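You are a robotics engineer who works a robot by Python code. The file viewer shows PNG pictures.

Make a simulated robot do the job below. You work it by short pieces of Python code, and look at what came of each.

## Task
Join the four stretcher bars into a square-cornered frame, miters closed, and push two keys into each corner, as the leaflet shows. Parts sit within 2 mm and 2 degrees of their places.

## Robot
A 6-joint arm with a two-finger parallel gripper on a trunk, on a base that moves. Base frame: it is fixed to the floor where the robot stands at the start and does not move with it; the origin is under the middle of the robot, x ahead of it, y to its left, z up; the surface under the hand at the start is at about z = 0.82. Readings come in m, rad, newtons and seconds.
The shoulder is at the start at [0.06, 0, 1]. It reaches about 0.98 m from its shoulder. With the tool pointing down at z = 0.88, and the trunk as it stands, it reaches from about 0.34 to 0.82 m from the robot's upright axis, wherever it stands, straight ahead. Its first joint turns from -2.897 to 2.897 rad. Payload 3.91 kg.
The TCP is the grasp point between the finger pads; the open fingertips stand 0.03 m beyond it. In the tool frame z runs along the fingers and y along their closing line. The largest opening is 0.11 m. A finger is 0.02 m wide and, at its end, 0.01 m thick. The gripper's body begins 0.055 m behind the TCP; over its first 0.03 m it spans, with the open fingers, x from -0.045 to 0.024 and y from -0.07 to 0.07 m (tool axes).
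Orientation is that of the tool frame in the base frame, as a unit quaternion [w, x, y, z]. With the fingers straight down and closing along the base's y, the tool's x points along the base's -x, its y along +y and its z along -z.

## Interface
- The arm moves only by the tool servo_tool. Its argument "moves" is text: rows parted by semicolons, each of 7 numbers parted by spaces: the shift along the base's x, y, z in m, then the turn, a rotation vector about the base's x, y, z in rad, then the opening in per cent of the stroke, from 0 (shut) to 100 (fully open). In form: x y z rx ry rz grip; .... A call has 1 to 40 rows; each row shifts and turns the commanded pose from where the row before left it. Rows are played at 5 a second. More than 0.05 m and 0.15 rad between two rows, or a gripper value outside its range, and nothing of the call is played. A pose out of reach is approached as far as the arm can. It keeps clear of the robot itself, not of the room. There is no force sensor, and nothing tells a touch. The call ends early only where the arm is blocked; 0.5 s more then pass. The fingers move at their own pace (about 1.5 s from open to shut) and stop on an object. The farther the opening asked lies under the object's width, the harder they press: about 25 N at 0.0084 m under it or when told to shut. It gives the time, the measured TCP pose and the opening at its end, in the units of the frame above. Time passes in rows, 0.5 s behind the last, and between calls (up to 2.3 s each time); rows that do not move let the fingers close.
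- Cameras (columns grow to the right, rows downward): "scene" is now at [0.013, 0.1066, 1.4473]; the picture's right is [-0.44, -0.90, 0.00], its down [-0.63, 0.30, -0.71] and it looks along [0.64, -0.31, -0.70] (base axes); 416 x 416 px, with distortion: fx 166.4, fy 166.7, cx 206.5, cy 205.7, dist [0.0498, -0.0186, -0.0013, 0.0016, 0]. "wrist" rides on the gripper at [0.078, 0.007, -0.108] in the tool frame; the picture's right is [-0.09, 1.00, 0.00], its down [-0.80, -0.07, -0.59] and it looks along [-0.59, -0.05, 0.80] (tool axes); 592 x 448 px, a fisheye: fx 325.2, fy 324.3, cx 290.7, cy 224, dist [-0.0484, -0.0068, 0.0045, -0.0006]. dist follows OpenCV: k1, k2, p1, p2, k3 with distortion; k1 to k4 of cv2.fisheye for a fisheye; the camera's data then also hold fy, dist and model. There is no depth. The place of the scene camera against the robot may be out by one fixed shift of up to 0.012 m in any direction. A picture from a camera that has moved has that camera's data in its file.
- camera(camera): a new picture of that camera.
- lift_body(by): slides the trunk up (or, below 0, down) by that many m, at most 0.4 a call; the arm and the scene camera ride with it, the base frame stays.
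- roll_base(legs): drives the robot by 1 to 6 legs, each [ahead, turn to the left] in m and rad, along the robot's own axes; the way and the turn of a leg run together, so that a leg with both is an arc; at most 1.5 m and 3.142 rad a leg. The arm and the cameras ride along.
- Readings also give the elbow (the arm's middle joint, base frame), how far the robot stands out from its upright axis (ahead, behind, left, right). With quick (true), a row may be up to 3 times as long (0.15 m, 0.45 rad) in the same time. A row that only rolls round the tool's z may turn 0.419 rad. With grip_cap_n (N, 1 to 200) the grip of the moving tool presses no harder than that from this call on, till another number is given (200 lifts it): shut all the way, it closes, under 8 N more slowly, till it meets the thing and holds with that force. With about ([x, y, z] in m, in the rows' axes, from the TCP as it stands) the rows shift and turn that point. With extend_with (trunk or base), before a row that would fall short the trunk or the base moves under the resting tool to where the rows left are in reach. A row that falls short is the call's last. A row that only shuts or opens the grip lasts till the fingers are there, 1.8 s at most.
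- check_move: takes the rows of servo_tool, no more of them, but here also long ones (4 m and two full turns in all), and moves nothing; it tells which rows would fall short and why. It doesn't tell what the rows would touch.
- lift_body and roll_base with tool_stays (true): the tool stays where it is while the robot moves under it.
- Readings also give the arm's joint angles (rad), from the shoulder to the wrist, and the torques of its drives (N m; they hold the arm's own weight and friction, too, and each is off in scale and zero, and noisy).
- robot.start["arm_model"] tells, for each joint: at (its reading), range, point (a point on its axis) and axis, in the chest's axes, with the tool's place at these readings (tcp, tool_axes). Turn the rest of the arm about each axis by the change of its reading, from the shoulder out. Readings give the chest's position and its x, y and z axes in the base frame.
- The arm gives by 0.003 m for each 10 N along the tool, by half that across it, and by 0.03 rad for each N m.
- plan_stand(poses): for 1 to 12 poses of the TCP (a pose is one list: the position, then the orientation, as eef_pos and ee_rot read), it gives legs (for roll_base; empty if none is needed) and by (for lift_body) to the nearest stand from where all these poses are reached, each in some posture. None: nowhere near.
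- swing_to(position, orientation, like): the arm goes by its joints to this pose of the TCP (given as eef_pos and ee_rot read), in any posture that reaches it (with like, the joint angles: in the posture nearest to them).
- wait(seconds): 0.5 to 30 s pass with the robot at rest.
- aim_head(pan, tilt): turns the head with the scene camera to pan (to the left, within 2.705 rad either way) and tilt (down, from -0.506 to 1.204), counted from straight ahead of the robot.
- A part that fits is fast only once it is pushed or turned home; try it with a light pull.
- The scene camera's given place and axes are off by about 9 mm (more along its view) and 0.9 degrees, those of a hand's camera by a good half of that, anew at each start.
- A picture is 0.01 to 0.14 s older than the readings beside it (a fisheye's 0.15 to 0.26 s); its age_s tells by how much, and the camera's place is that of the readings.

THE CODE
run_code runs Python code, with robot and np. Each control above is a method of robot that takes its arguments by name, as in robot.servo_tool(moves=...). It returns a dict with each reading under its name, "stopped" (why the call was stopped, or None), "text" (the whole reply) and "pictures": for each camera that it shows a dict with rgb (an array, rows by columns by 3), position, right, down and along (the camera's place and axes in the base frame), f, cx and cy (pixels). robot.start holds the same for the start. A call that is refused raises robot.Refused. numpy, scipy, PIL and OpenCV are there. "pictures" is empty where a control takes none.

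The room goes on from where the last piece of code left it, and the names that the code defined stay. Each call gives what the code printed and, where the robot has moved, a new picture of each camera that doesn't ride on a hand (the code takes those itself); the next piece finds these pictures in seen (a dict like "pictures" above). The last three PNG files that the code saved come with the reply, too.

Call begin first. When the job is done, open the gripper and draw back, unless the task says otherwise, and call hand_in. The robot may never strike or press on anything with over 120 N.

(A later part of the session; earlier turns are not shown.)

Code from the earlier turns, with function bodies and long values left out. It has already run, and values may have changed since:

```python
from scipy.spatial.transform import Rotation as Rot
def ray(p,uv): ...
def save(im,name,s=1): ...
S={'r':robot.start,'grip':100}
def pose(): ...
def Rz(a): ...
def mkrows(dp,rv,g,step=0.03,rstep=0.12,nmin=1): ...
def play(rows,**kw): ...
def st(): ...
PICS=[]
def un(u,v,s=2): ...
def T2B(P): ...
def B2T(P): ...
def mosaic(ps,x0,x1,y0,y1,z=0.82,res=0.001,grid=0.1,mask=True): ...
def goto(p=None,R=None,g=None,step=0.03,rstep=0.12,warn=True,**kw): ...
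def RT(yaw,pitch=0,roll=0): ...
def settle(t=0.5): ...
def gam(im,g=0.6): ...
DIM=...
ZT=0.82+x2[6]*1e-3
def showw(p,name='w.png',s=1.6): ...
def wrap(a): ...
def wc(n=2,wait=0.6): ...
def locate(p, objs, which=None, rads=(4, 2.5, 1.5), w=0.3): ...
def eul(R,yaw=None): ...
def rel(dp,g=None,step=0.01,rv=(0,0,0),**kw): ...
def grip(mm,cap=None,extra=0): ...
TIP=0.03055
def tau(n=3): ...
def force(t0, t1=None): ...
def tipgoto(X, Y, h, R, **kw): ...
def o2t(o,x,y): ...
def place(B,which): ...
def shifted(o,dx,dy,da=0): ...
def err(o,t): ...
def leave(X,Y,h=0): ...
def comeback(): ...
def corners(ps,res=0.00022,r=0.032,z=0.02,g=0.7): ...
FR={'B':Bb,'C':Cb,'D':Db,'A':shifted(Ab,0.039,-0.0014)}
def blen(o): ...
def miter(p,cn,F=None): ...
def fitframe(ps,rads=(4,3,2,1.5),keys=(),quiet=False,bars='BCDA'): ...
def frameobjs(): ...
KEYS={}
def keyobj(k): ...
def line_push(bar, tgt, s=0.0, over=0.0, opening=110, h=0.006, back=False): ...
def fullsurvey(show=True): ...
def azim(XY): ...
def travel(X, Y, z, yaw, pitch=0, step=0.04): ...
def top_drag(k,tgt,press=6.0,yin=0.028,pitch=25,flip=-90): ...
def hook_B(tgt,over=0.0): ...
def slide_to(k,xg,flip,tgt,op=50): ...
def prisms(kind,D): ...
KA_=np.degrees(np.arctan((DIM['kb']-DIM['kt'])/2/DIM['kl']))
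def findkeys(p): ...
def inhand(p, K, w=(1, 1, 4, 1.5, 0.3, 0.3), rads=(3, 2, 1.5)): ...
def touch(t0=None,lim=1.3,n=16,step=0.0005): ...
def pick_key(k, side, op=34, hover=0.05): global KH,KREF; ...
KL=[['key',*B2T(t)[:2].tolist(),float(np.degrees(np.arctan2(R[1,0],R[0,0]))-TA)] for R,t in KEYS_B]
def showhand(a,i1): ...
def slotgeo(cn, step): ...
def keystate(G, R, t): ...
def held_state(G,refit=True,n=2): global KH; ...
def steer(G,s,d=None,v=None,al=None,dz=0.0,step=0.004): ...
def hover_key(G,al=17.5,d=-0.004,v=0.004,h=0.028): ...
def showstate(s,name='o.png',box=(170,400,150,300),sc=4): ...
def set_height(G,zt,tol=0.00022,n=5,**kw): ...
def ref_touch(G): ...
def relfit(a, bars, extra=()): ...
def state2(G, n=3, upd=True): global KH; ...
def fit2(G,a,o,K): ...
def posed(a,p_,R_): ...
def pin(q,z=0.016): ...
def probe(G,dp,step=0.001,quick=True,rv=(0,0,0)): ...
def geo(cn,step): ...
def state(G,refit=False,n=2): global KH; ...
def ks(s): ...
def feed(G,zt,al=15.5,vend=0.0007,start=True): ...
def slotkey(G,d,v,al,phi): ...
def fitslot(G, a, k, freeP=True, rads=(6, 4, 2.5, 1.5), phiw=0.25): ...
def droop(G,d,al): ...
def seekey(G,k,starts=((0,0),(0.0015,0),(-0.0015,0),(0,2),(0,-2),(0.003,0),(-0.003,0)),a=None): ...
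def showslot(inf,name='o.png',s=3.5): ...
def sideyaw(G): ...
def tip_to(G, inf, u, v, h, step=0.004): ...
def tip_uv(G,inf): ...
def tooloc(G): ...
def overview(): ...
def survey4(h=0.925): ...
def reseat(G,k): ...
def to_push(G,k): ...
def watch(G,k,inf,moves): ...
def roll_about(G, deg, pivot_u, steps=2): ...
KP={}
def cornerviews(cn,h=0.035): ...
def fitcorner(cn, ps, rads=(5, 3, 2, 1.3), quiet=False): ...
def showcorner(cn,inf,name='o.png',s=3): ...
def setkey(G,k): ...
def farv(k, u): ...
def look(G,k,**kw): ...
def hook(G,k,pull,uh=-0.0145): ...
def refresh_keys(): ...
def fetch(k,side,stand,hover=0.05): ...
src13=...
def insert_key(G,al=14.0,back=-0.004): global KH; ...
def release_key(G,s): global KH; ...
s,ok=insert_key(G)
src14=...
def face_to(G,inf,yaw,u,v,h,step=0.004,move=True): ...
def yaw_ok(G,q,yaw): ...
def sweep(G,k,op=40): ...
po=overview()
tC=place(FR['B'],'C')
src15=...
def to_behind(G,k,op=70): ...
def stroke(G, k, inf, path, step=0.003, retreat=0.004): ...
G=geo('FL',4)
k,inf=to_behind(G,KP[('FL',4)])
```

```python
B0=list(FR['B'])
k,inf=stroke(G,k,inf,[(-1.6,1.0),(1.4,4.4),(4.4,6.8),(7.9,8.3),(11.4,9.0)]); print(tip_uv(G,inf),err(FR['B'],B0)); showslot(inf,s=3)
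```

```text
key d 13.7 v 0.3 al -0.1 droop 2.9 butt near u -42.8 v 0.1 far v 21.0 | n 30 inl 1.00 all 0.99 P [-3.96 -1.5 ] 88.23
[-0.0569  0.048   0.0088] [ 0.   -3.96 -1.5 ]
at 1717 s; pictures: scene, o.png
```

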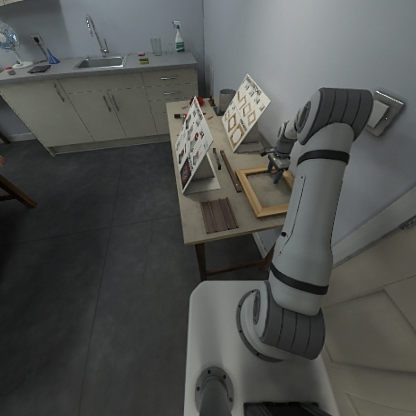

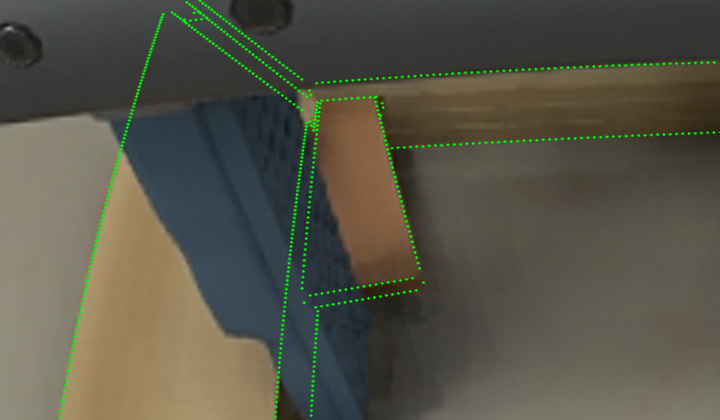

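```python
a=PICS[-1]; pt,Rt=a['tp']; cT=Rt.T@(a['position']-pt)
for nm,uv in dict(hl=(190,375),hr=(1012,330),ul=(133,270),ur=(1058,228),gl=(75,70),gr=(1105,60)).items():
    d=Rt.T@ray(a,un(*uv))[0]; print(nm,(cT+d*(0.024-cT[0])/d[0]).round(4))
src16=r'''
def Rroll(G,deg):
    ax=-np.cross(np.r_[G['u'],0],[0,0,1.]); return Rot.from_rotvec(T2B(ax)*np.radians(deg)).as_matrix()@RT(sideyaw(G))
def pads(G,inf,op):
    # (u,v,h) of the rear and the front pad's bottom edges
    X=[B2T(inf['pt']+inf['Rt']@np.array([0,s_*op/2,TIP])) for s_ in(-1,1)]; X=[np.array([(x[:2]-G['c'])@G['u'],(x[:2]-G['c'])@G['v'],x[2]-ZT]) for x in X]
    return sorted(X,key=lambda x:x[0])
def pad_to(G,inf,op,u,v,h,step=0.004):
    r,f=pads(G,inf,op); d=np.r_[G['u']*(u-(r[0]+f[0])/2)+G['v']*(v-(r[1]+f[1])/2),h-r[2]]; rel(d,step=step); inf['pt']=inf['pt']+T2B(d)
def straddle(G,k,pre=0.0,h=None,slack=0.003):
    out=0.0564-k[0]; op=(out+0.038+2*slack); p=B2T(pose()[0]); h=h or (0.0018 if G['up'] else 0.0009)+0.01*np.sin(np.radians(abs(pre)))*0.7
    if p[2]<0.9: goto(T2B([p[0],p[1],0.91]))
    grip(op*1e3+0.6,cap=200); uc=(0.038-out)/2; q=G['c']+uc*G['u']+0.0135*G['v']; R=Rroll(G,pre)
    travel(*(q-G['u']*0.025),0.92,sideyaw(G)); goto(T2B([*(q-G['u']*0.01),ZT+0.045])-R[:,2]*TIP,R,step=0.015); settle(); goto(T2B([*q,ZT+0.026+op/2*np.sin(np.radians(abs(pre)))])-R[:,2]*TIP,R,step=0.01)
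    k,inf=look(G,k); op=PICS[-1]['open']; uc=(0.038+inf['uv'][1,0])/2; assert op-(0.038-inf['uv'][1,0])>0.002,(op,inf['uv'][1,0])
    pad_to(G,inf,op,uc,0.0125,0.0215); inf=tooloc(G); pad_to(G,inf,op,uc,0.0125,h+0.002,step=0.004); inf=tooloc(G); pad_to(G,inf,op,uc,0.0122,h,step=0.002)
    k,inf=look(G,k); print('pads',[(x*1e3).round(1) for x in pads(G,inf,op)]); return k,inf
def squeeze(G,dt,cap=1.2,nroll=6,deg=0.8,shift=0.0):
    # close until the key is dt deep, rolling the rear pad up while it binds
    w0=S['r']['opening']; wt=0.038+0.0564-dt-0.0002; w=grip(wt*1e3+0.4,cap=cap,extra=6); log=[w]; n=0
    while w>wt+0.0012 and n<nroll:
        roll_about(G,deg,w/2); w2=settle(1.2)['opening']; log.append(w2); n+=1
        if shift and w-w2>0.001: rel([*(G['u']*(w-w2)*shift),0],step=0.001)
        w=w2
    print('openings',log,'target',round(wt,4)); return w
'''
exec(src16)
k,inf=straddle(G,k,pre=-6,h=0.003); st(); showslot(inf,s=3)
```

```text
hl [ 0.024   0.054  -0.0576]
hr [ 0.024  -0.054  -0.0571]
ul [ 0.024   0.0539 -0.0751]
ur [ 0.024  -0.0532 -0.075 ]
gl [ 0.024   0.0509 -0.1003]
gr [ 0.024  -0.0507 -0.099 ]
key d 13.8 v 0.1 al -0.4 droop 4.2 butt near u -42.6 v -0.3 far v 20.6 | n 51 inl 1.00 all 0.93 P [-0.42 -0.15] 88.08
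key d 13.4 v 0.2 al -0.5 droop 4.5 butt near u -42.9 v -0.3 far v 20.6 | n 72 inl 1.00 all 0.94 P [-0.    0.03] 88.10
pads [array([-45.4,  12.1,   2.8]), array([41.1, 12.5, 12.4])]
t 1728.7 p [ 0.6799 -0.648   0.8573] eul [-6.22  0.29 69.85] open 0.087 q [0.283, 0.895, 0.0, 1.222, -0.119, 0.981, -0.412] tau [0.1, -30.33, 0.3, -7.84, -0.13, -0.11, 0.05]
at 1729 s; pictures: scene, o.png
```

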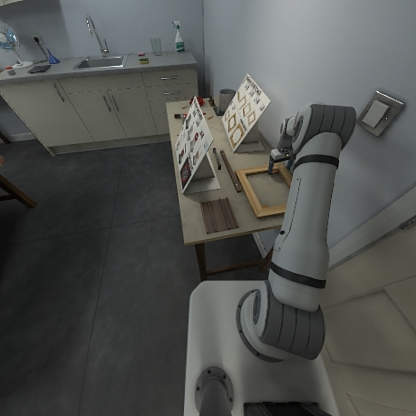

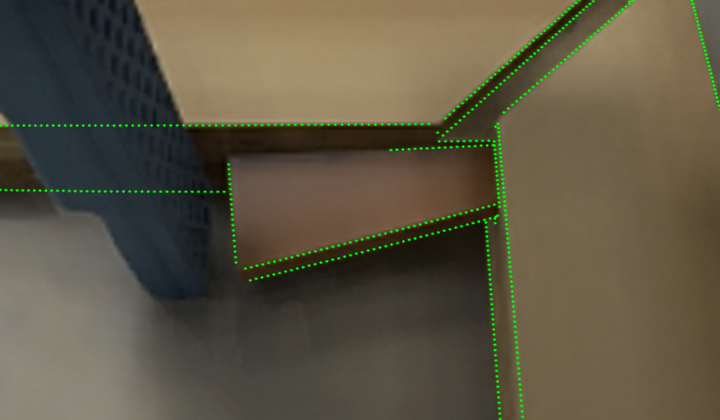

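```python
w_=squeeze(G,0.0212)
k,inf=look(G,[0.0564+0.038-w_+0.0005,0.0002,0,2.5],starts=((0,0),(0.002,0),(-0.002,0),(0.004,0))); print(err(FR['B'],B0),[(x*1e3).round(1) for x in pads(G,inf,w_)]); showslot(inf,s=3)
```

```text
openings [0.0723] target 0.073
key d 19.8 v 0.1 al 0.1 droop 2.8 butt near u -36.7 v 0.3 far v 21.2 | n 65 inl 1.00 all 0.95 P [1.36 0.39] 88.49
[ 0.02 -3.42 -1.25] [array([-35.9,  11.9,   3.1]), array([36. , 12.3, 11. ])]
at 1732 s; pictures: scene, o.png
```

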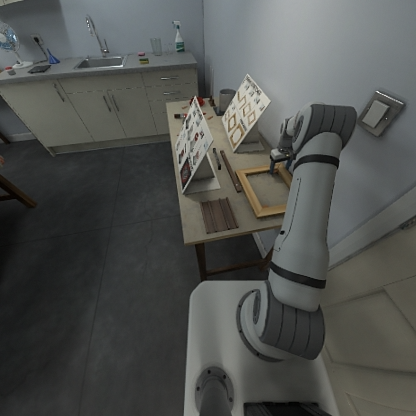

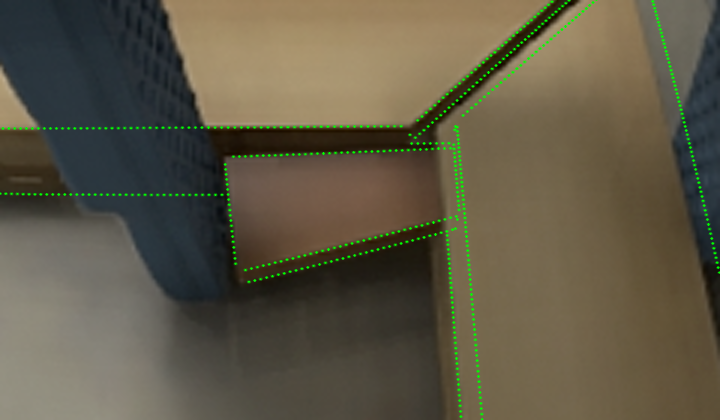

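```python
def moveP(G,dl):
    o=FR[G['P']]; sg=1 if G['up'] else -1; s0=blen(o)/2-0.045
    FR[G['P']]=[o[0],*o2t(o,0,0.58*dl).tolist(),o[3]+sg*np.degrees(0.42*dl/s0)]; G.update(slotgeo(G['cn'],G['step']))
moveP(G,0.003); grip(w_*1e3+7,cap=200)
k,inf=look(G,[0.022,0.0002,0,2.5],starts=((0,0),(0.002,0),(-0.002,0))); print(err(FR['B'],B0),[(x*1e3).round(1) for x in pads(G,inf,S['r']['opening'])]); showslot(inf,s=3)
```

```text
key d 22.9 v 0.0 al 0.5 droop 2.5 butt near u -33.6 v 0.5 far v 21.4 | n 75 inl 1.00 all 0.94 P [-0.22  0.11] 89.27
[ 0.05 -1.9  -0.47] [array([-36.1,  11.8,   2.6]), array([42.6, 12.2, 11.2])]
at 1733 s; pictures: scene, o.png
```

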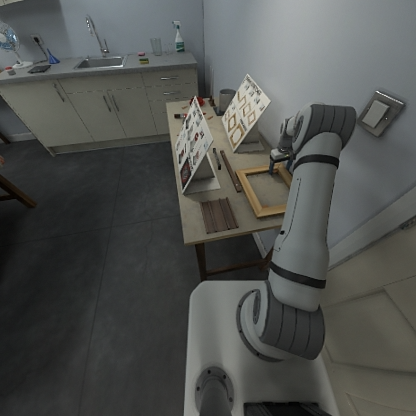

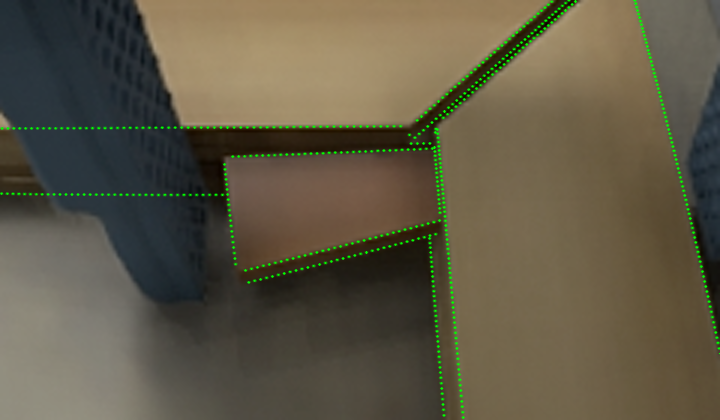

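```python
def gapnow(G):
    inf=tooloc(G); m=miter(posed(inf['a'],inf['pt'],inf['Rt']),G['cn']); return (m['g'] if m else None),inf
def close_P(G,tol=0.00035,n=6):
    op=S['r']['opening']; g,inf=gapnow(G); f=pads(G,inf,op)[1]; tilt=inf['Rt'][:,2]@T2B([*G['u'],0]); free=f[0]-max(0,tilt)*(0.02-f[2])-0.038; log=[round(g*1e3,2)]
    if g>tol: d=free+g*1.414*0.6; rel([*(-G['u']*d),0],step=0.001); moveP(G,g*1.414*0.6)
    for i in range(n):
        g2,inf=gapnow(G); log.append(round(g2*1e3,2))
        if g2<tol or (i>1 and g2>g-0.00003 and g2<0.0008): break
        g=g2; rel([*(-G['u']*max(0.0003,g*1.414*0.5)),0],step=0.0005)
    print('gap',log); rel([*(G['u']*0.0015),0]); refresh_keys()
def lift_out(): rel([0,0,0.012],step=0.004); rel([0,0,0.03],step=0.015)
close_P(G); lift_out(); ps,inf=fullsurvey(); refresh_keys()
```

```text
gap [np.float64(3.0), np.float64(1.47), np.float64(0.86), np.float64(0.25)]
n 3194 med 0.08 inl 0.99 B [ 0.894  -0.4814 90.4025] {'C': [0.04, -1.01, -0.29], 'D': [-0.98, -0.05, -0.35], 'A': [-1.68, -0.51, 0.06]} gaps {'FL': 0.18, 'NL': 0.29, 'NR': 0.34, 'FR': 0.74} ax {'B': [0.5, -0.4], 'C': [0.1, -0.1], 'D': [-0.1, 0.1], 'A': [-0.0, 0.1]}
at 1758 s; pictures: scene, o.png
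```

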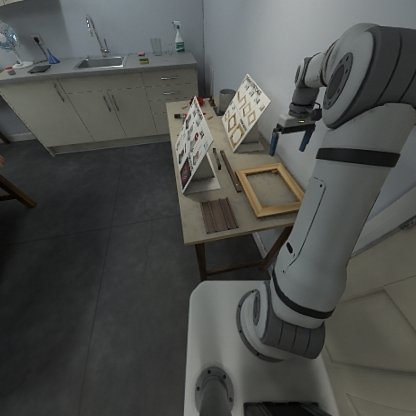

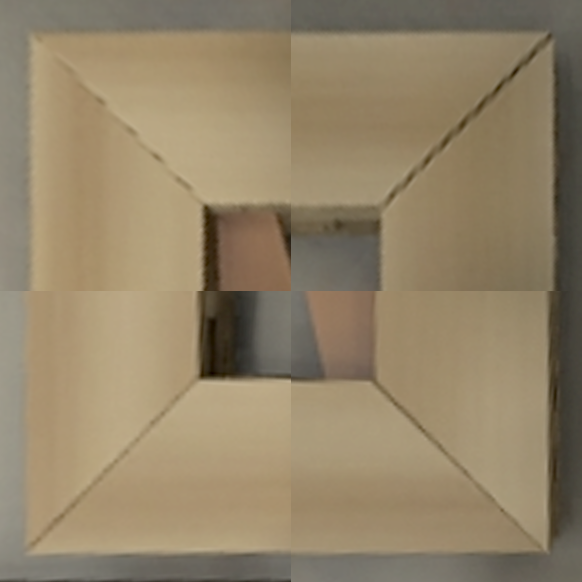

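```python
src13=src13.replace("def insert_key(G,al=14.0","def insert_key(G,al=15.5").replace("grip(24.0,extra=2)","w0=S['r']['opening']*1e3; print('open',w0,grip(w0+4.9,extra=2))"); exec(src13)
i1=fetch(KL[1],-1,(-0.1,0.45))
comeback(); G=geo('FR',4); print(G['mouth']); s,ok=insert_key(G); showstate(s,'o2.png',box=(180,360,150,300),sc=3)
```

```text
at [-0.11   0.463  0.312]
key [ 0.4528  0.5235 30.9521] 73 1.0
adj [0.25 0.73] 6.81 [-0.02 -0.07  0.11]
adj [-1.01  0.07] 5.95 [ 0.09  0.06 -0.26]
touch [ 0.8  0.1 -3.5] width 0.0197 butt in tool [-2.26  0.12 30.62] yaw -7.02
ref [-0.05 -0.01 -0.   -0.   -0.61  0.  ] after lift [ 0.13  0.04  0.    0.04  0.28 -0.05] 68 1.0 0.0197
at [ 0.524 -1.052 78.063]
0.01422986307555896
hover dfar -3.4 v 4.1 al 14.9 z 29.14/28.97 Pyaw 90.53 [0.04 0.01 0.   0.01 0.1  0.15] inl 1.00
touch [-0.1  0.  -2.4] dfar -4.9 v 3.6 al 16.0 z 1.10/0.28 Pyaw 90.44 [-0.06  0.08  0.    0.   -0.65 -0.07]
start dfar -1.7 v 2.4 al 15.7 z 6.45/5.67 Pyaw 90.41 dend 10.8
(1.8 v2.3 z6.26 P-0.05) (4.5 v2.1 z6.57 P0.00) (6.5 v2.0 z6.09 P0.06) (8.6 v1.1 z5.73 P0.06) (10.7 v0.8 z6.23 P0.05)
end dfar 10.7 v 0.8 al 15.7 z 6.23/5.45 Pyaw 90.46 inl 1.00
at 1881 s; pictures: scene, o.png, o2.png
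```

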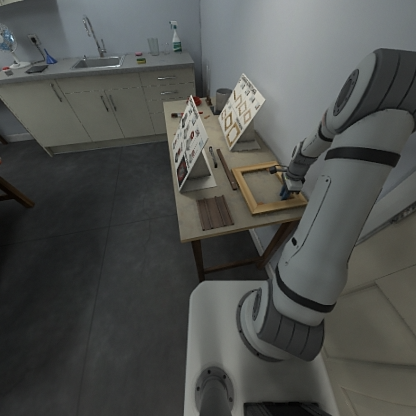

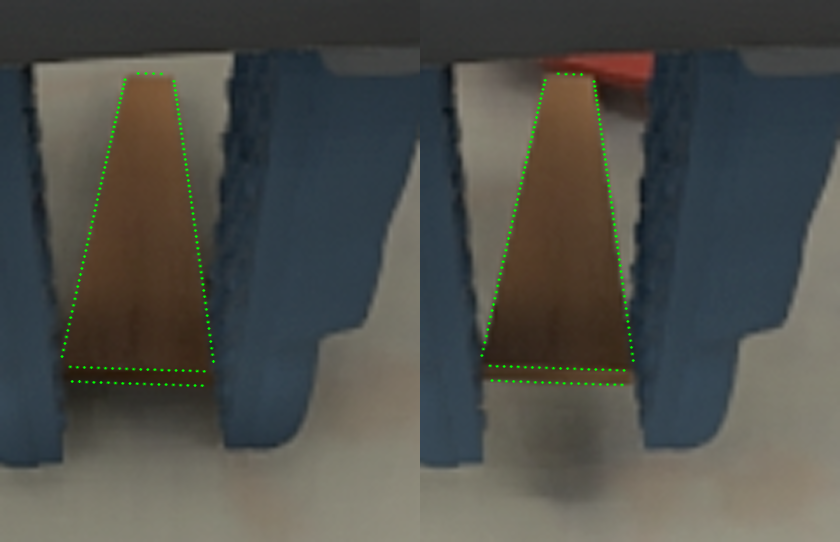

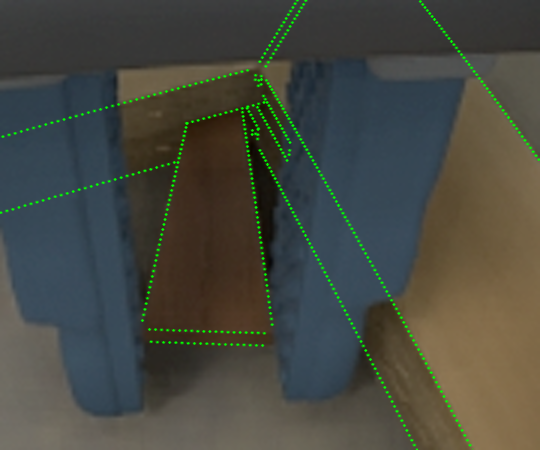

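```python
src17=r'''
def sq_geom(G,dt,pre,h):
    t=np.tan(np.radians(abs(pre))); hf=h+0.073*np.sin(np.radians(abs(pre))); zb=0.0082 if G['up'] else 0.0033
    uf=0.038+t*max(0,0.02-hf); ur=-(0.0564-dt)+0.00024+t*max(0,zb-h); return (uf+ur)/2,(uf-ur)/np.cos(np.radians(pre))
def straddle(G,k,dt=0.022,pre=-6.0,h=None,extra=0.0):
    h=h or (0.0025 if G['up'] else 0.0016); uc,wt=sq_geom(G,dt,pre,h); uc+=extra; G['wt']=wt
    op=min(0.110,2*(0.0564-k[0]+uc)+0.007); p=B2T(pose()[0]); uc0=min(uc,op/2-(0.0564-k[0])-0.003)
    if p[2]<0.9: goto(T2B([p[0],p[1],0.91]))
    grip(op*1e3+0.6,cap=200); q=G['c']+uc0*G['u']+0.0135*G['v']; R=Rroll(G,pre)
    travel(*(q-G['u']*0.025),0.92,sideyaw(G)); goto(T2B([*(q-G['u']*0.01),ZT+0.045])-R[:,2]*TIP,R,step=0.015); settle(); goto(T2B([*q,ZT+0.026+op/2*np.sin(np.radians(abs(pre)))])-R[:,2]*TIP,R,step=0.01)
    k,inf=look(G,k); op=PICS[-1]['open']; uc0=min(uc,op/2+inf['uv'][1,0]-0.002)
    pad_to(G,inf,op,uc0,0.0125,0.0215); inf=tooloc(G); pad_to(G,inf,op,uc0,0.0125,h+0.002,step=0.004); inf=tooloc(G); pad_to(G,inf,op,uc0,0.0122,h,step=0.002)
    for i in range(3):
        inf=tooloc(G); r,f=pads(G,inf,op)
        if abs(r[2]-h)<0.00045 and abs((r[0]+f[0])/2-uc0)<0.0005 and abs(r[1]-0.0122)<0.0008: break
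        rel(np.r_[G['u']*(uc0-(r[0]+f[0])/2)+G['v']*(0.0122-r[1]),h-r[2]]*0.7)
    k,inf=look(G,k); print('pads',[(x*1e3).round(1) for x in pads(G,inf,op)],'uc %.1f/%.1f wt %.1f'%(uc0*1e3,uc*1e3,wt*1e3)); G['ushort']=uc-uc0; return k,inf
def squeeze(G,cap=1.2,nroll=7,deg=0.8):
    wt=G['wt']; P0=list(FR[G['P']]); w=grip(wt*1e3+0.9,cap=cap,extra=8); log=[w]; n=0
    while w>wt+0.0012 and n<nroll:
        roll_about(G,deg,w/2); w=settle(1.2)['opening']; log.append(w); n+=1
    print('openings',log,'target',round(wt,4))
    if w>wt+0.0012: moveP(G,-(w-wt)/2); return look(G,[0.0564+0.039-w,0.0002,0.3,5])
    grip(w*1e3+7,cap=200); k,inf=look(G,[0.0564+0.039-w,0.0002,0.3,2.5],starts=((0,0),(0.002,0),(-0.002,0),(0.004,0))); print('P moved',err(FR[G['P']],P0)); return k,inf
'''
exec(src17)
k,inf=release_key(G,s); k,inf=sweep(G,k); showslot(inf,'o2.png',s=2.5)
assert inf['inl']>0.88
k,inf=straddle(G,k); showslot(inf,s=2.5)
```

```text
before release dfar 10.5 v -0.1 al 15.7 z 5.85/5.08 Pyaw 90.44
open 20.5 0.0244
key d 8.0 v 1.2 al 15.3 droop 5.7 butt near u -46.3 v 16.2 far v 35.7 | n 67 inl 1.00 all 0.95 P [1.37 0.28] 90.73
key d 7.8 v 0.4 al 15.1 droop 5.3 butt near u -46.5 v 15.2 far v 34.7 | n 14 inl 0.79 all 0.99 P [-0.03  0.15] 90.49
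swept [-67.8  33.1   1.4]
key d 10.3 v 1.5 al -0.2 droop 6.5 butt near u -45.9 v 1.3 far v 22.2 | n 85 inl 1.00 all 0.96 P [0.42 0.27] 90.86
key d 10.5 v 1.3 al 0.4 droop 5.3 butt near u -45.8 v 1.7 far v 22.6 | n 87 inl 1.00 all 0.92 P [-0.29 -0.26] 90.60
key d 10.4 v 1.5 al 0.2 droop 5.3 butt near u -45.9 v 1.7 far v 22.6 | n 100 inl 1.00 all 0.91 P [-0.74  0.15] 90.68
pads [array([-50.8,  13.2,   2.6]), array([54. , 13.5, 13.3])] uc 2.6/2.6 wt 73.5
at 1916 s; pictures: scene, o2.png, o.png
```

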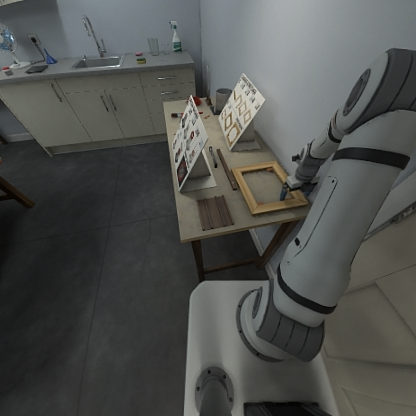

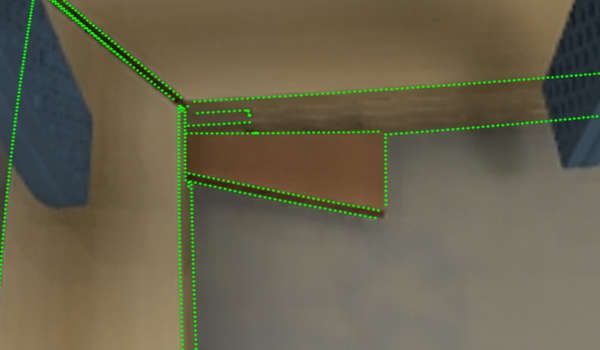

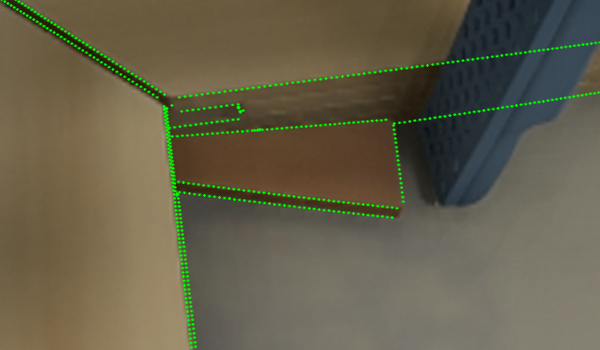

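```python
import inspect
rel([0,0,-0.0007])
k,inf=squeeze(G)
print(k)
```

```text
openings [0.0743] target 0.0735
key d 21.9 v 0.5 al 0.9 droop 1.7 butt near u -34.6 v 1.4 far v 22.3 | n 68 inl 0.94 all 0.90 P [-0.59 -0.16] 90.52
P moved [ 0.   -0.59 -0.16]
[np.float64(0.02191874586713717), np.float64(0.0005252436787348728), np.float64(0.8751498898892365), np.float64(1.7497486670280502)]
at 1922 s; pictures: scene
```

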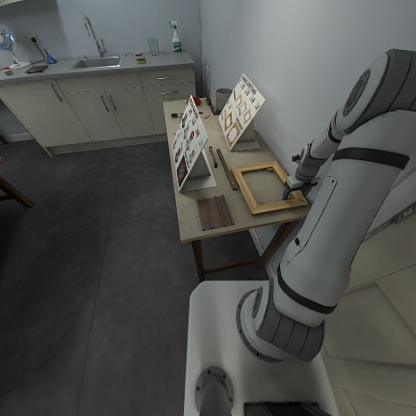

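```python
g,inf=gapnow(G); print('gap',g*1e3)
a=wc(); 
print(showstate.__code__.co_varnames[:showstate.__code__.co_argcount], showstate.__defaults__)
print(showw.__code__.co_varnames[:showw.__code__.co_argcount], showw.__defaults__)
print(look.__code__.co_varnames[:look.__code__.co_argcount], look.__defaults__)
k,inf=look(G,k)
print(S['r']['opening'])
```

```text
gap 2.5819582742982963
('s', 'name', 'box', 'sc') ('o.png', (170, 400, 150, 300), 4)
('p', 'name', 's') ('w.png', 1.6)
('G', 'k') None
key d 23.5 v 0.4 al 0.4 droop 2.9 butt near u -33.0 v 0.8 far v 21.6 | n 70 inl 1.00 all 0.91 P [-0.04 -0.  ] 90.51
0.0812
at 1924 s; pictures: scene
```

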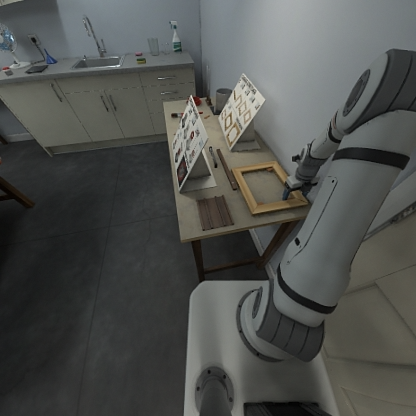

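```python
a=wc(); showw(a)
```

```text
at 1925 s; pictures: scene, w.png
```

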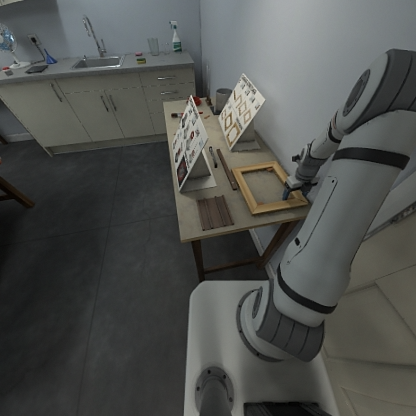

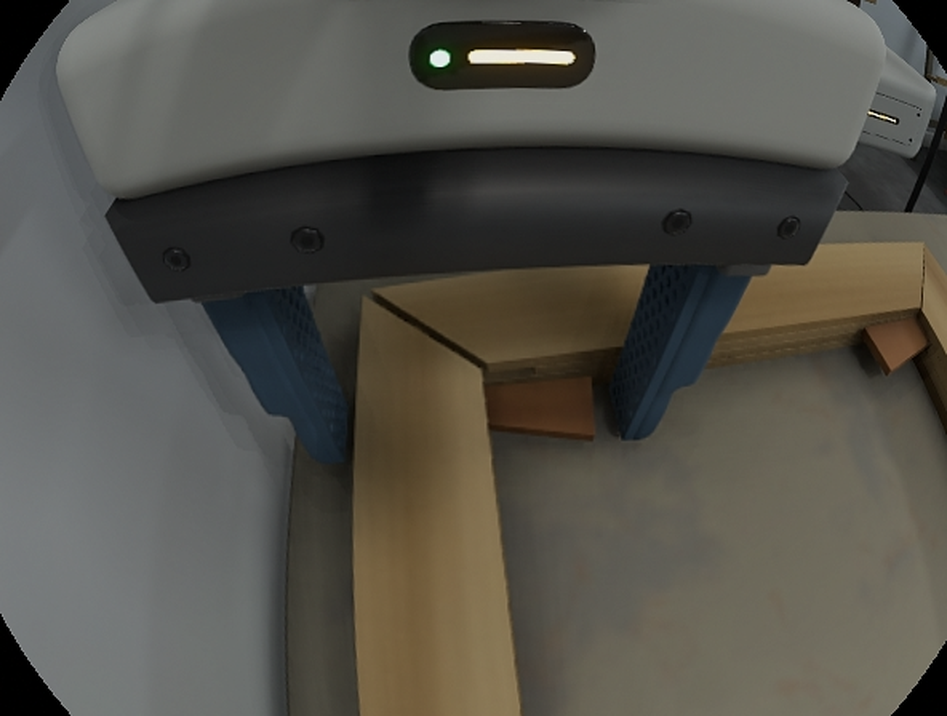

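```python
lift_out(); refresh_keys(); ps,inf=fullsurvey()
print({k:v for k,v in FR.items()})
print(KP)
```

```text
n 3231 med 0.08 inl 0.99 B [ 0.8953 -0.4815 90.5331] {'C': [0.47, -1.48, -0.34], 'D': [-2.33, -0.47, -0.76], 'A': [-2.41, -1.35, 0.0]} gaps {'FL': 0.8, 'NL': 0.24, 'NR': 0.44, 'FR': 2.66} ax {'B': [0.2, -0.2], 'C': [-0.1, 0.1], 'D': [-0.0, 0.1], 'A': [0.0, 0.1]}
{'B': ['long', 0.8953111973437826, -0.4814830494969969, 90.53305461584098], 'C': ['short', 0.7664197191233273, -0.3287952591109416, 180.19578990916315], 'D': ['short', 0.7674111441189194, -0.6355504605425073, -0.23047412069001028], 'A': ['long', 0.6399532655783098, -0.48145195043316363, -89.46626381319493]}
{('NR', 4): [np.float64(0.023647701785693996), np.float64(-0.0005603061153106315), np.float64(-0.07518463169299977), np.float64(2.201439759820343)], ('FL', 4): [np.float64(0.02287403555308502), np.float64(4.944797594766382e-06), np.float64(0.4714548922342554), np.float64(2.4691247943386716)], ('FR', 4): [np.float64(0.02349217802991637), np.float64(0.00036537978928035514), np.float64(0.39803504922357136), np.float64(2.9043567957494614)]}
at 1948 s; pictures: scene, o.png
```

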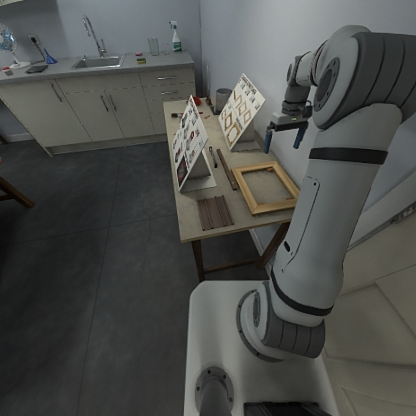

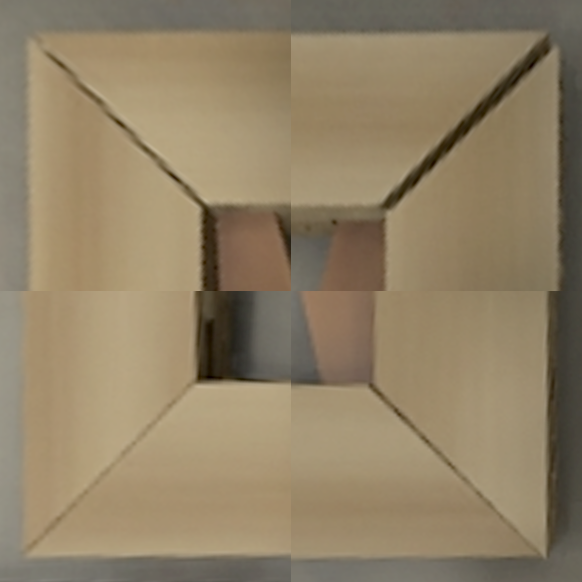

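```python
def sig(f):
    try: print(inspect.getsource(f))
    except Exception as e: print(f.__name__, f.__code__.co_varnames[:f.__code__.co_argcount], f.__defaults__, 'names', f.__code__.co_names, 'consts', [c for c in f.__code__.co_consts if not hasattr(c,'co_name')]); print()
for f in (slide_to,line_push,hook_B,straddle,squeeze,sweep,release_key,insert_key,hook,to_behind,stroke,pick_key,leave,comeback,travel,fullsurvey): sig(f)
```

```text
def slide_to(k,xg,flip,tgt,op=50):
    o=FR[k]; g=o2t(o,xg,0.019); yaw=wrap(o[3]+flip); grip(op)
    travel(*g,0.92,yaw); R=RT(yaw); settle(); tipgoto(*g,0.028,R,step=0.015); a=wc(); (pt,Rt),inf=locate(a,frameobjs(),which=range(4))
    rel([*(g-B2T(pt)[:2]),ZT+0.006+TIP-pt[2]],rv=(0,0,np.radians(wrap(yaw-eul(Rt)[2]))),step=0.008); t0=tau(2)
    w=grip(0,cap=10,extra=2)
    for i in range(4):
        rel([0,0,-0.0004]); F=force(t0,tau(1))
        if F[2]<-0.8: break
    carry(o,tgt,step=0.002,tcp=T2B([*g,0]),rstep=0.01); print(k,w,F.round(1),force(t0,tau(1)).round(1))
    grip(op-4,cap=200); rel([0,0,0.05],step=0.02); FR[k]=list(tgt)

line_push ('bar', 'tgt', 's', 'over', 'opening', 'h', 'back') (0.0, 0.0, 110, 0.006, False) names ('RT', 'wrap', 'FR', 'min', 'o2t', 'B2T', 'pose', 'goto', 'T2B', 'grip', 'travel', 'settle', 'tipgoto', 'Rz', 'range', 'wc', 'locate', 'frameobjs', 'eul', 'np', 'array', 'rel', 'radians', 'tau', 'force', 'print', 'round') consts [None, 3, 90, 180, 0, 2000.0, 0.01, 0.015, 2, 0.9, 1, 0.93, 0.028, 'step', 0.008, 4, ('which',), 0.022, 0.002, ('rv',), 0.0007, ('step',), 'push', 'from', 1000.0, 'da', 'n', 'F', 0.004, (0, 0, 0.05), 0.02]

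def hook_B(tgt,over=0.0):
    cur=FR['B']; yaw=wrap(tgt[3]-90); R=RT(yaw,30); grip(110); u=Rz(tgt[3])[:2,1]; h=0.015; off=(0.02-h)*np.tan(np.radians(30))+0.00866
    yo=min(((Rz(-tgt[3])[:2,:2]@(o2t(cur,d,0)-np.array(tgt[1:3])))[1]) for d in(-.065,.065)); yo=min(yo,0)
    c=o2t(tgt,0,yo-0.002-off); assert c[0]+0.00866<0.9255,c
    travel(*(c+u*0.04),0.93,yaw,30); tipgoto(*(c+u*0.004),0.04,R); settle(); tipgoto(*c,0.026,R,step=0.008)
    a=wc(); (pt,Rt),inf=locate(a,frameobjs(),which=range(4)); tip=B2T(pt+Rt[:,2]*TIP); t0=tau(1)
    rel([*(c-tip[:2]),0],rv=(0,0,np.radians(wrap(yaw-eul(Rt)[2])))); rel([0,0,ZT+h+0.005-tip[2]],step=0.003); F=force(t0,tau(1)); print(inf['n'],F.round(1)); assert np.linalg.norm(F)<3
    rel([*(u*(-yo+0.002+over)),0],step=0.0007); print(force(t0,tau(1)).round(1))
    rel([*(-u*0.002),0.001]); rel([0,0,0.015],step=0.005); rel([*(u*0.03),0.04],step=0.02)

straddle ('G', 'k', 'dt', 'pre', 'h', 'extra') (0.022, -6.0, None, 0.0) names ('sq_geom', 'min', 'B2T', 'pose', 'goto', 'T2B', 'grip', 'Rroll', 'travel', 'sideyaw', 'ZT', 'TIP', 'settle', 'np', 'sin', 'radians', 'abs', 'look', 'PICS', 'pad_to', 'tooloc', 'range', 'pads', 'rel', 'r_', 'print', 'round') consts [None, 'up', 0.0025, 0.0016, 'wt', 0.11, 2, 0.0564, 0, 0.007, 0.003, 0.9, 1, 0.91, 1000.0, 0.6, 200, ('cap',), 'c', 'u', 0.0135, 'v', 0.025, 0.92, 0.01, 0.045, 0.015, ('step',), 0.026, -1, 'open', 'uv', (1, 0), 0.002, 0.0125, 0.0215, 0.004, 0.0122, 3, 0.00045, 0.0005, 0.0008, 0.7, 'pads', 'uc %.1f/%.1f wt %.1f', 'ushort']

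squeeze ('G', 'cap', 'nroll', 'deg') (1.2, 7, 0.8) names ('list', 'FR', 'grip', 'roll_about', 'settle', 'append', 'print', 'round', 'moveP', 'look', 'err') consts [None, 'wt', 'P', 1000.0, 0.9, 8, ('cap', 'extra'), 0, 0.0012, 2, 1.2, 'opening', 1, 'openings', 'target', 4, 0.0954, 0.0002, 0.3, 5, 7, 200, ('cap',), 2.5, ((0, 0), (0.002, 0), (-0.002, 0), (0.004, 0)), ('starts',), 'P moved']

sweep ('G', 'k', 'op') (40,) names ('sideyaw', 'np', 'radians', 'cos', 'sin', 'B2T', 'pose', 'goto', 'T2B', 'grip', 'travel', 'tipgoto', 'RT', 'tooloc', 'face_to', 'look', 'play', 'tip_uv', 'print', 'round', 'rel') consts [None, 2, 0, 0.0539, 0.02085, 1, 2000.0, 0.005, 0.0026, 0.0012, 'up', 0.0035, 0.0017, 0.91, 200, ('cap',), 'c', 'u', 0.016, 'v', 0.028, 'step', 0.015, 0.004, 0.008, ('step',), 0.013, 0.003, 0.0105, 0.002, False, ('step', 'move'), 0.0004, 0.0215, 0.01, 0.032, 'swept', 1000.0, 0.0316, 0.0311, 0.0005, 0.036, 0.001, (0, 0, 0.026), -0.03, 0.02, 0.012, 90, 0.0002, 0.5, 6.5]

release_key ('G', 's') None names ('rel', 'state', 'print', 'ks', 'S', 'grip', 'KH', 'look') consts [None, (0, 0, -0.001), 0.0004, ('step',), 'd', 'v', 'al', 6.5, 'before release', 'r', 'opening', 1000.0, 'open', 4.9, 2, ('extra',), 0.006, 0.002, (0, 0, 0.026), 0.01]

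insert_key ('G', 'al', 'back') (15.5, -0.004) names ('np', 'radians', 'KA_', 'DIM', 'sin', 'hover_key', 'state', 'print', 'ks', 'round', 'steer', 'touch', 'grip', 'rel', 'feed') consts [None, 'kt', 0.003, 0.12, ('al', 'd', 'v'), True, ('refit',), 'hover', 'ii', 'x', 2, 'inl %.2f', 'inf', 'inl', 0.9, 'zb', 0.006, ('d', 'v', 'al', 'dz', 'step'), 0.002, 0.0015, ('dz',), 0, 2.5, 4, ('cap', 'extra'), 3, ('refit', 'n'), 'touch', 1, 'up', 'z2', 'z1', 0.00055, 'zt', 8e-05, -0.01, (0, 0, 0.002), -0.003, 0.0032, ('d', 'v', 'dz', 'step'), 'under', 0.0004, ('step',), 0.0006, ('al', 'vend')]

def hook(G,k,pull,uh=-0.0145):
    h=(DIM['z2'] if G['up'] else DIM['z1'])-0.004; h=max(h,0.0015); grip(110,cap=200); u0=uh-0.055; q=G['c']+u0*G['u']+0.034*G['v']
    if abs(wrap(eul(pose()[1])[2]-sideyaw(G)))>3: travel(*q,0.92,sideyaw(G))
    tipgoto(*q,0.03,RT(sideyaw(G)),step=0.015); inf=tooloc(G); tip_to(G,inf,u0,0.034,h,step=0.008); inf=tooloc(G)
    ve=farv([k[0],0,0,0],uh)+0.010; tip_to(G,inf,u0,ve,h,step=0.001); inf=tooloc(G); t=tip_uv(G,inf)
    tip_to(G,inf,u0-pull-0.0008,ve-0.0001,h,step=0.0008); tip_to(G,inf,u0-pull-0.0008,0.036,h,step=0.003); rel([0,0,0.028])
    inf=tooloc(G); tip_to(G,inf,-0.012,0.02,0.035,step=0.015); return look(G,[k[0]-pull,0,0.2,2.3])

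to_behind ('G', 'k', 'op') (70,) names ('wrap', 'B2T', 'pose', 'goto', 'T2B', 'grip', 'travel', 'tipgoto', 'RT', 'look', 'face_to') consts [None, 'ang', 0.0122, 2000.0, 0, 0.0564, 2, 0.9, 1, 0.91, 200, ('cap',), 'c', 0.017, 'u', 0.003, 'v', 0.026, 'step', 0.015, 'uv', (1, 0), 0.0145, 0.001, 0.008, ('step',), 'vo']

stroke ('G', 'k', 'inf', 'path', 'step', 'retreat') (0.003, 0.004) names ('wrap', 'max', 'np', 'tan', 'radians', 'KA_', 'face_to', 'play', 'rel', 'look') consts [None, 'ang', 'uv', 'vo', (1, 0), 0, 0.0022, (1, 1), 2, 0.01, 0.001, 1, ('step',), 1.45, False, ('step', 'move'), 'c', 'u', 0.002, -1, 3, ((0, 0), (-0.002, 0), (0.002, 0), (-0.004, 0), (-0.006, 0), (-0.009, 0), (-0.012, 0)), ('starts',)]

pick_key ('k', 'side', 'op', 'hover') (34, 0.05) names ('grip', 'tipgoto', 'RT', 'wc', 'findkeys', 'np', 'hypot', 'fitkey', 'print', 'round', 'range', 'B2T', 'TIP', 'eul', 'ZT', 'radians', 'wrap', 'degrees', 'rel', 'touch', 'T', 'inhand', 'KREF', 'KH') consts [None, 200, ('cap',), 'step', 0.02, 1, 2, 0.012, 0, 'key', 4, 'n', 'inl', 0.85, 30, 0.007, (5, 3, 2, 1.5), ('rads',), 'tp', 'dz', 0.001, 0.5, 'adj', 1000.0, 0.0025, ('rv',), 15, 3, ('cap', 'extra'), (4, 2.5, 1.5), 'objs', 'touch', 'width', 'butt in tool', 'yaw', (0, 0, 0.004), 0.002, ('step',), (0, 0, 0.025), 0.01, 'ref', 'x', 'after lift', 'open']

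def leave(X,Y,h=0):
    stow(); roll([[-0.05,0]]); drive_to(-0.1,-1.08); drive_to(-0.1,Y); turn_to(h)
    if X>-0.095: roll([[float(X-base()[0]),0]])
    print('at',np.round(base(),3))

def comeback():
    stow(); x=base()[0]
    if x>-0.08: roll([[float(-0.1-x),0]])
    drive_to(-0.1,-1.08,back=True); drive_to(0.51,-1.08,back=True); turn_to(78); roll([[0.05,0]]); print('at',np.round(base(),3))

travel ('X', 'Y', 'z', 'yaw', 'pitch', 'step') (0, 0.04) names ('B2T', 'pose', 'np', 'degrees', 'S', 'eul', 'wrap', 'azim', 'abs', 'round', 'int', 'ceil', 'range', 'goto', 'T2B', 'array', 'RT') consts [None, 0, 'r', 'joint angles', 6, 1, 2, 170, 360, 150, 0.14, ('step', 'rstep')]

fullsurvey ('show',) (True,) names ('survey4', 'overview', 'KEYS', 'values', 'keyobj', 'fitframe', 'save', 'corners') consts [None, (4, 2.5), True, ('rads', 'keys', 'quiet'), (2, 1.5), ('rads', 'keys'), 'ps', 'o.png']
at 1948 s; pictures: none, as the robot has not moved
```

```python
tg=['long',0.652,-0.4822,-90.0]
slide_to('A',0.020,180,tg,48)
for kk in 'BCD':
    FR[kk][1]+=0.0112 if kk!='B' else 0.0105
FR['B'][3]=90.1
refresh_keys(); ps,inf=fullsurvey()
```

```text
A 0.0378 [-0.3  0.3 -1.2] [ 2.2  0.2 -4.1]
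n 2446 med 0.13 inl 0.94 B [ 0.9037 -0.4894 90.4689] {'C': [3.44, -12.96, -0.75], 'D': [-5.27, 3.38, 0.64], 'A': [-8.54, 1.19, -0.52]} gaps {'FL': 0.0, 'NL': 0.2, 'NR': 0.6, 'FR': 0.28} ax {'B': [-7.9], 'C': [4.0], 'D': [-0.5, 0.5], 'A': [1.4, 0.4]}
at 1977 s; pictures: scene, o.png
```

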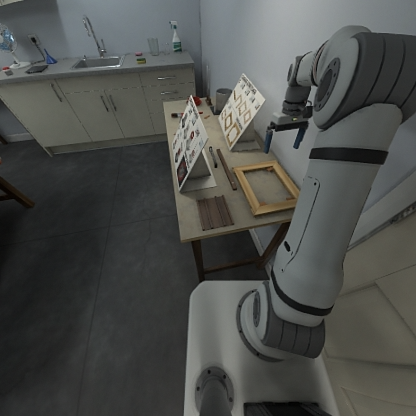

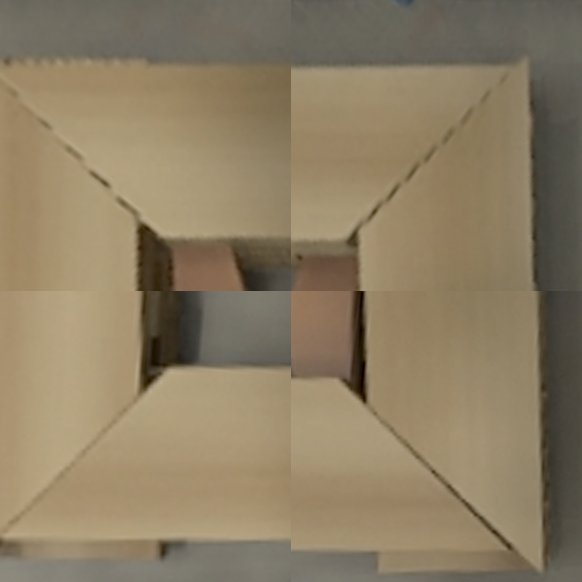

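```python
print(DIM)
im=mosaic(ps[-2:-1],0.62,0.93,-0.67,-0.29,z=ZT+0.02,res=0.0004,grid=0.02)
save(gam(im,0.7),'o.png')
print(len(ps))
```

```text
{'W': 0.038, 'Ls': 0.254, 'Ll': 0.3048, 'z1': 0.00483, 'z2': 0.00978, 'z3': 0.01506, 'H': 0.01989, 'sin': 0.013642537384904129, 'sout': 0.0044, 'kl': 0.05610764357708318, 'kb': 0.021051188131692912, 'kt': 0.007679493403987989, 'kh': 0.004070359804131199, 'z2b': 0.01011}
6
at 1977 s; pictures: o.png
```

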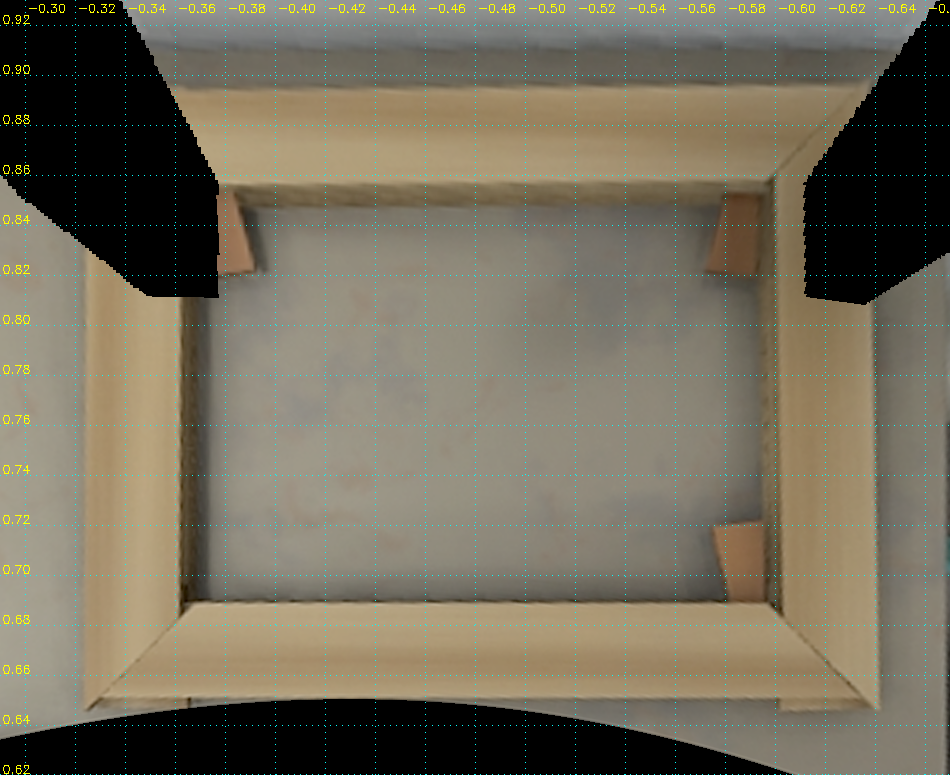

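```python
FR['B']=['long',0.8953,-0.4815,90.4]; FR['C']=['short',0.7715,-0.3245,180.0]; FR['D']=['short',0.772,-0.640,0.6]; FR['A']=['long',0.651,-0.4825,-90.0]
refresh_keys()
ks_=[keyobj(v) if False else v for v in KEYS.values()]
print(KEYS)
inf=fitframe(ps,(4,2.5),(),True); inf=fitframe(ps,(2,1.5))
print(FR); save(corners(ps),'o.png')
```

```text
{('NR', 4): ('key', array([[-0.9755, -0.217 ,  0.0363],
       [ 0.2167, -0.9762, -0.0127],
       [ 0.0381, -0.0045,  0.9993]]), array([ 0.4764, -0.8022,  0.8278])), ('FL', 4): ('key', array([[ 0.9751,  0.218 , -0.0405],
       [-0.2175,  0.9759,  0.0146],
       [ 0.0427, -0.0054,  0.9991]]), array([ 0.6484, -0.6311,  0.8276])), ('FR', 4): ('key', array([[ 0.8942,  0.4452, -0.0478],
       [-0.4449,  0.8954,  0.0167],
       [ 0.0503,  0.0063,  0.9987]]), array([ 0.5769, -0.8358,  0.8225]))}
n 3364 med 0.09 inl 0.98 B [ 0.8953 -0.4816 90.4591] {'C': [-4.5, -6.42, -0.73], 'D': [2.63, -4.6, 0.64], 'A': [-1.2, 9.38, -0.47]} gaps {'FL': 0.26, 'NL': 0.19, 'NR': 0.59, 'FR': 0.34} ax {'B': [0.5, -0.4], 'C': [0.2, 0.2], 'D': [-0.4, -0.1], 'A': [-0.1, 0.1]}
{'B': ['long', 0.8953262913076768, -0.481639479389384, 90.45905462471893], 'C': ['short', 0.7715533983762202, -0.3238018687071994, 179.73349678743114], 'D': ['short', 0.7722166287341692, -0.6396303346018762, 1.0958502810724409], 'A': ['long', 0.6507063612498737, -0.48239885949288475, -90.01090538064476]}
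at 1977 s; pictures: o.png
```

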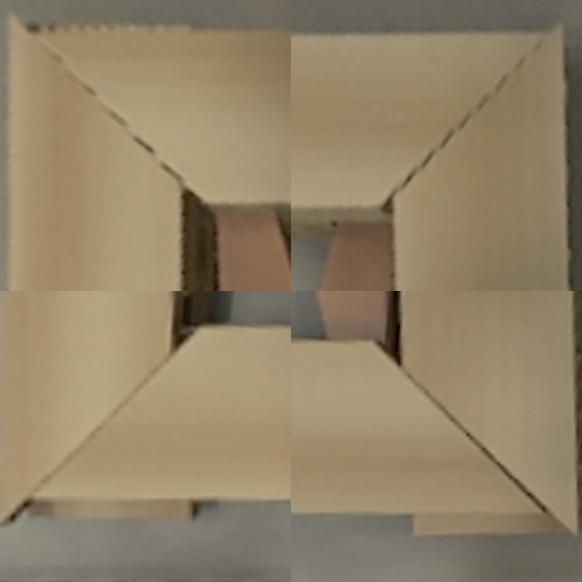

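```python
def inner_push(bar,tgt,over=0.0,opening=110,h=0.006,s=0.0):
    cur=FR[bar]; W=DIM['W']; u=-Rz(tgt[3])[:2,1]; yaw=wrap(np.degrees(np.arctan2(u[1],u[0]))); R=RT(yaw)
    yo=max(((Rz(-tgt[3])[:2,:2]@(o2t(cur,s+d,W)-np.array(tgt[1:3])))[1]) for d in(-.065,.065))
    c=o2t(tgt,s,yo+0.010+0.003); grip(opening,cap=200)
    travel(*c,0.93,yaw); settle(); tipgoto(*c,0.028,R,step=0.015)
    a=wc(); (pt,Rt),inf=locate(a,frameobjs(),which=range(4)); tip=B2T(pt+Rt[:,2]*TIP); t0=tau(1)
    rel([*(c-tip[:2]),0],rv=(0,0,np.radians(wrap(yaw-eul(Rt)[2])))); rel([0,0,ZT+h-tip[2]],step=0.004); F=force(t0,tau(1)); print('n',inf['n'],'corr',((c-tip[:2])*1e3).round(1),F.round(1)); assert np.linalg.norm(F)<3.5
    rel([*(u*(yo+0.003-W+over)),0],step=0.0007); print(force(t0,tau(1)).round(1))
    rel([*(-u*0.004),0]); rel([0,0,0.05],step=0.02); FR[bar]=list(tgt)
tB=['long',0.9047,-0.4820,90.0]
inner_push('B',tB,over=0.0003)
refresh_keys()
ps=survey4(); inf=fitframe(ps,(4,2.5),(),True); inf=fitframe(ps,(2,1.5)); save(corners(ps),'o.png')
```

```text
n 642 corr [ 0.4 -0.1] [-0.  -0.3  1.5]
[ 0.2 -0.1  1.4]
n 2355 med 0.08 inl 0.98 B [ 0.9064 -0.4793 90.0794] {'C': [5.33, -3.55, -0.32], 'D': [-5.44, -6.94, 1.02], 'A': [2.19, -1.17, -0.08]} gaps {'FL': 2.3, 'NL': 0.2, 'NR': 0.59, 'FR': 4.08} ax {'B': [5.0, -1.9], 'C': [-3.2, 0.3], 'D': [-0.4, 2.7], 'A': [0.0, -0.2]}
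at 2003 s; pictures: scene, o.png
```

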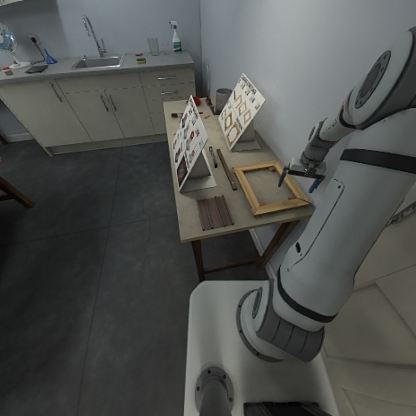

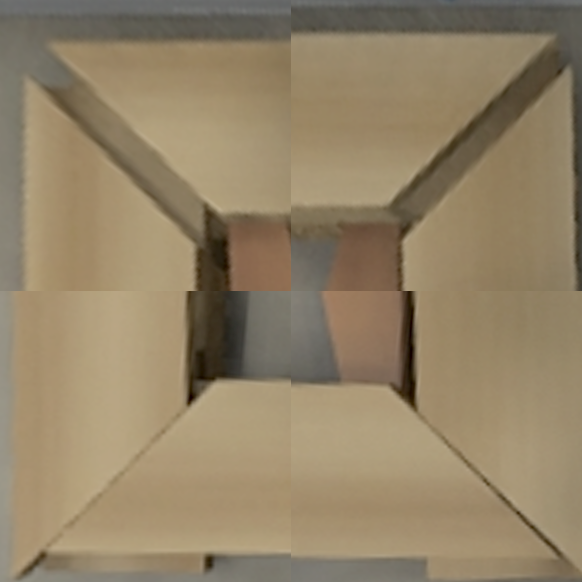

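```python
FR['B']=['long',0.9063,-0.4818,90.05]; FR['C']=['short',0.7716,-0.3238,179.75]; FR['D']=['short',0.7722,-0.6396,1.1]; FR['A']=['long',0.6507,-0.4824,-90.01]
refresh_keys()
slide_to('C',0,180,shifted(place(FR['B'],'C'),-0.0004,0.0002),50)
slide_to('D',0,0,shifted(place(FR['B'],'D'),-0.0004,-0.0002),50)
refresh_keys()
ps=survey4(); inf=fitframe(ps,(4,2.5),(),True); inf=fitframe(ps,(2,1.5)); save(corners(ps),'o.png')
```

```text
C 0.0375 [ 0.7  0.5 -3.1] [ 1.7 -0.9 -3.5]
D 0.0379 [ 0.2 -0.  -0.8] [1.  0.6 0.1]
n 2308 med 0.07 inl 0.97 B [ 0.9068 -0.4804 90.2913] {'C': [0.3, -1.03, -0.26], 'D': [-0.69, -0.18, -0.01], 'A': [0.16, -1.72, -0.35]} gaps {'FL': 0.2, 'NL': 1.44, 'NR': 0.95, 'FR': 0.08} ax {'B': [0.6, -0.7], 'C': [0.1, 0.1], 'D': [-0.1, 0.1], 'A': [-0.2, 0.4]}
at 2044 s; pictures: scene, o.png
```

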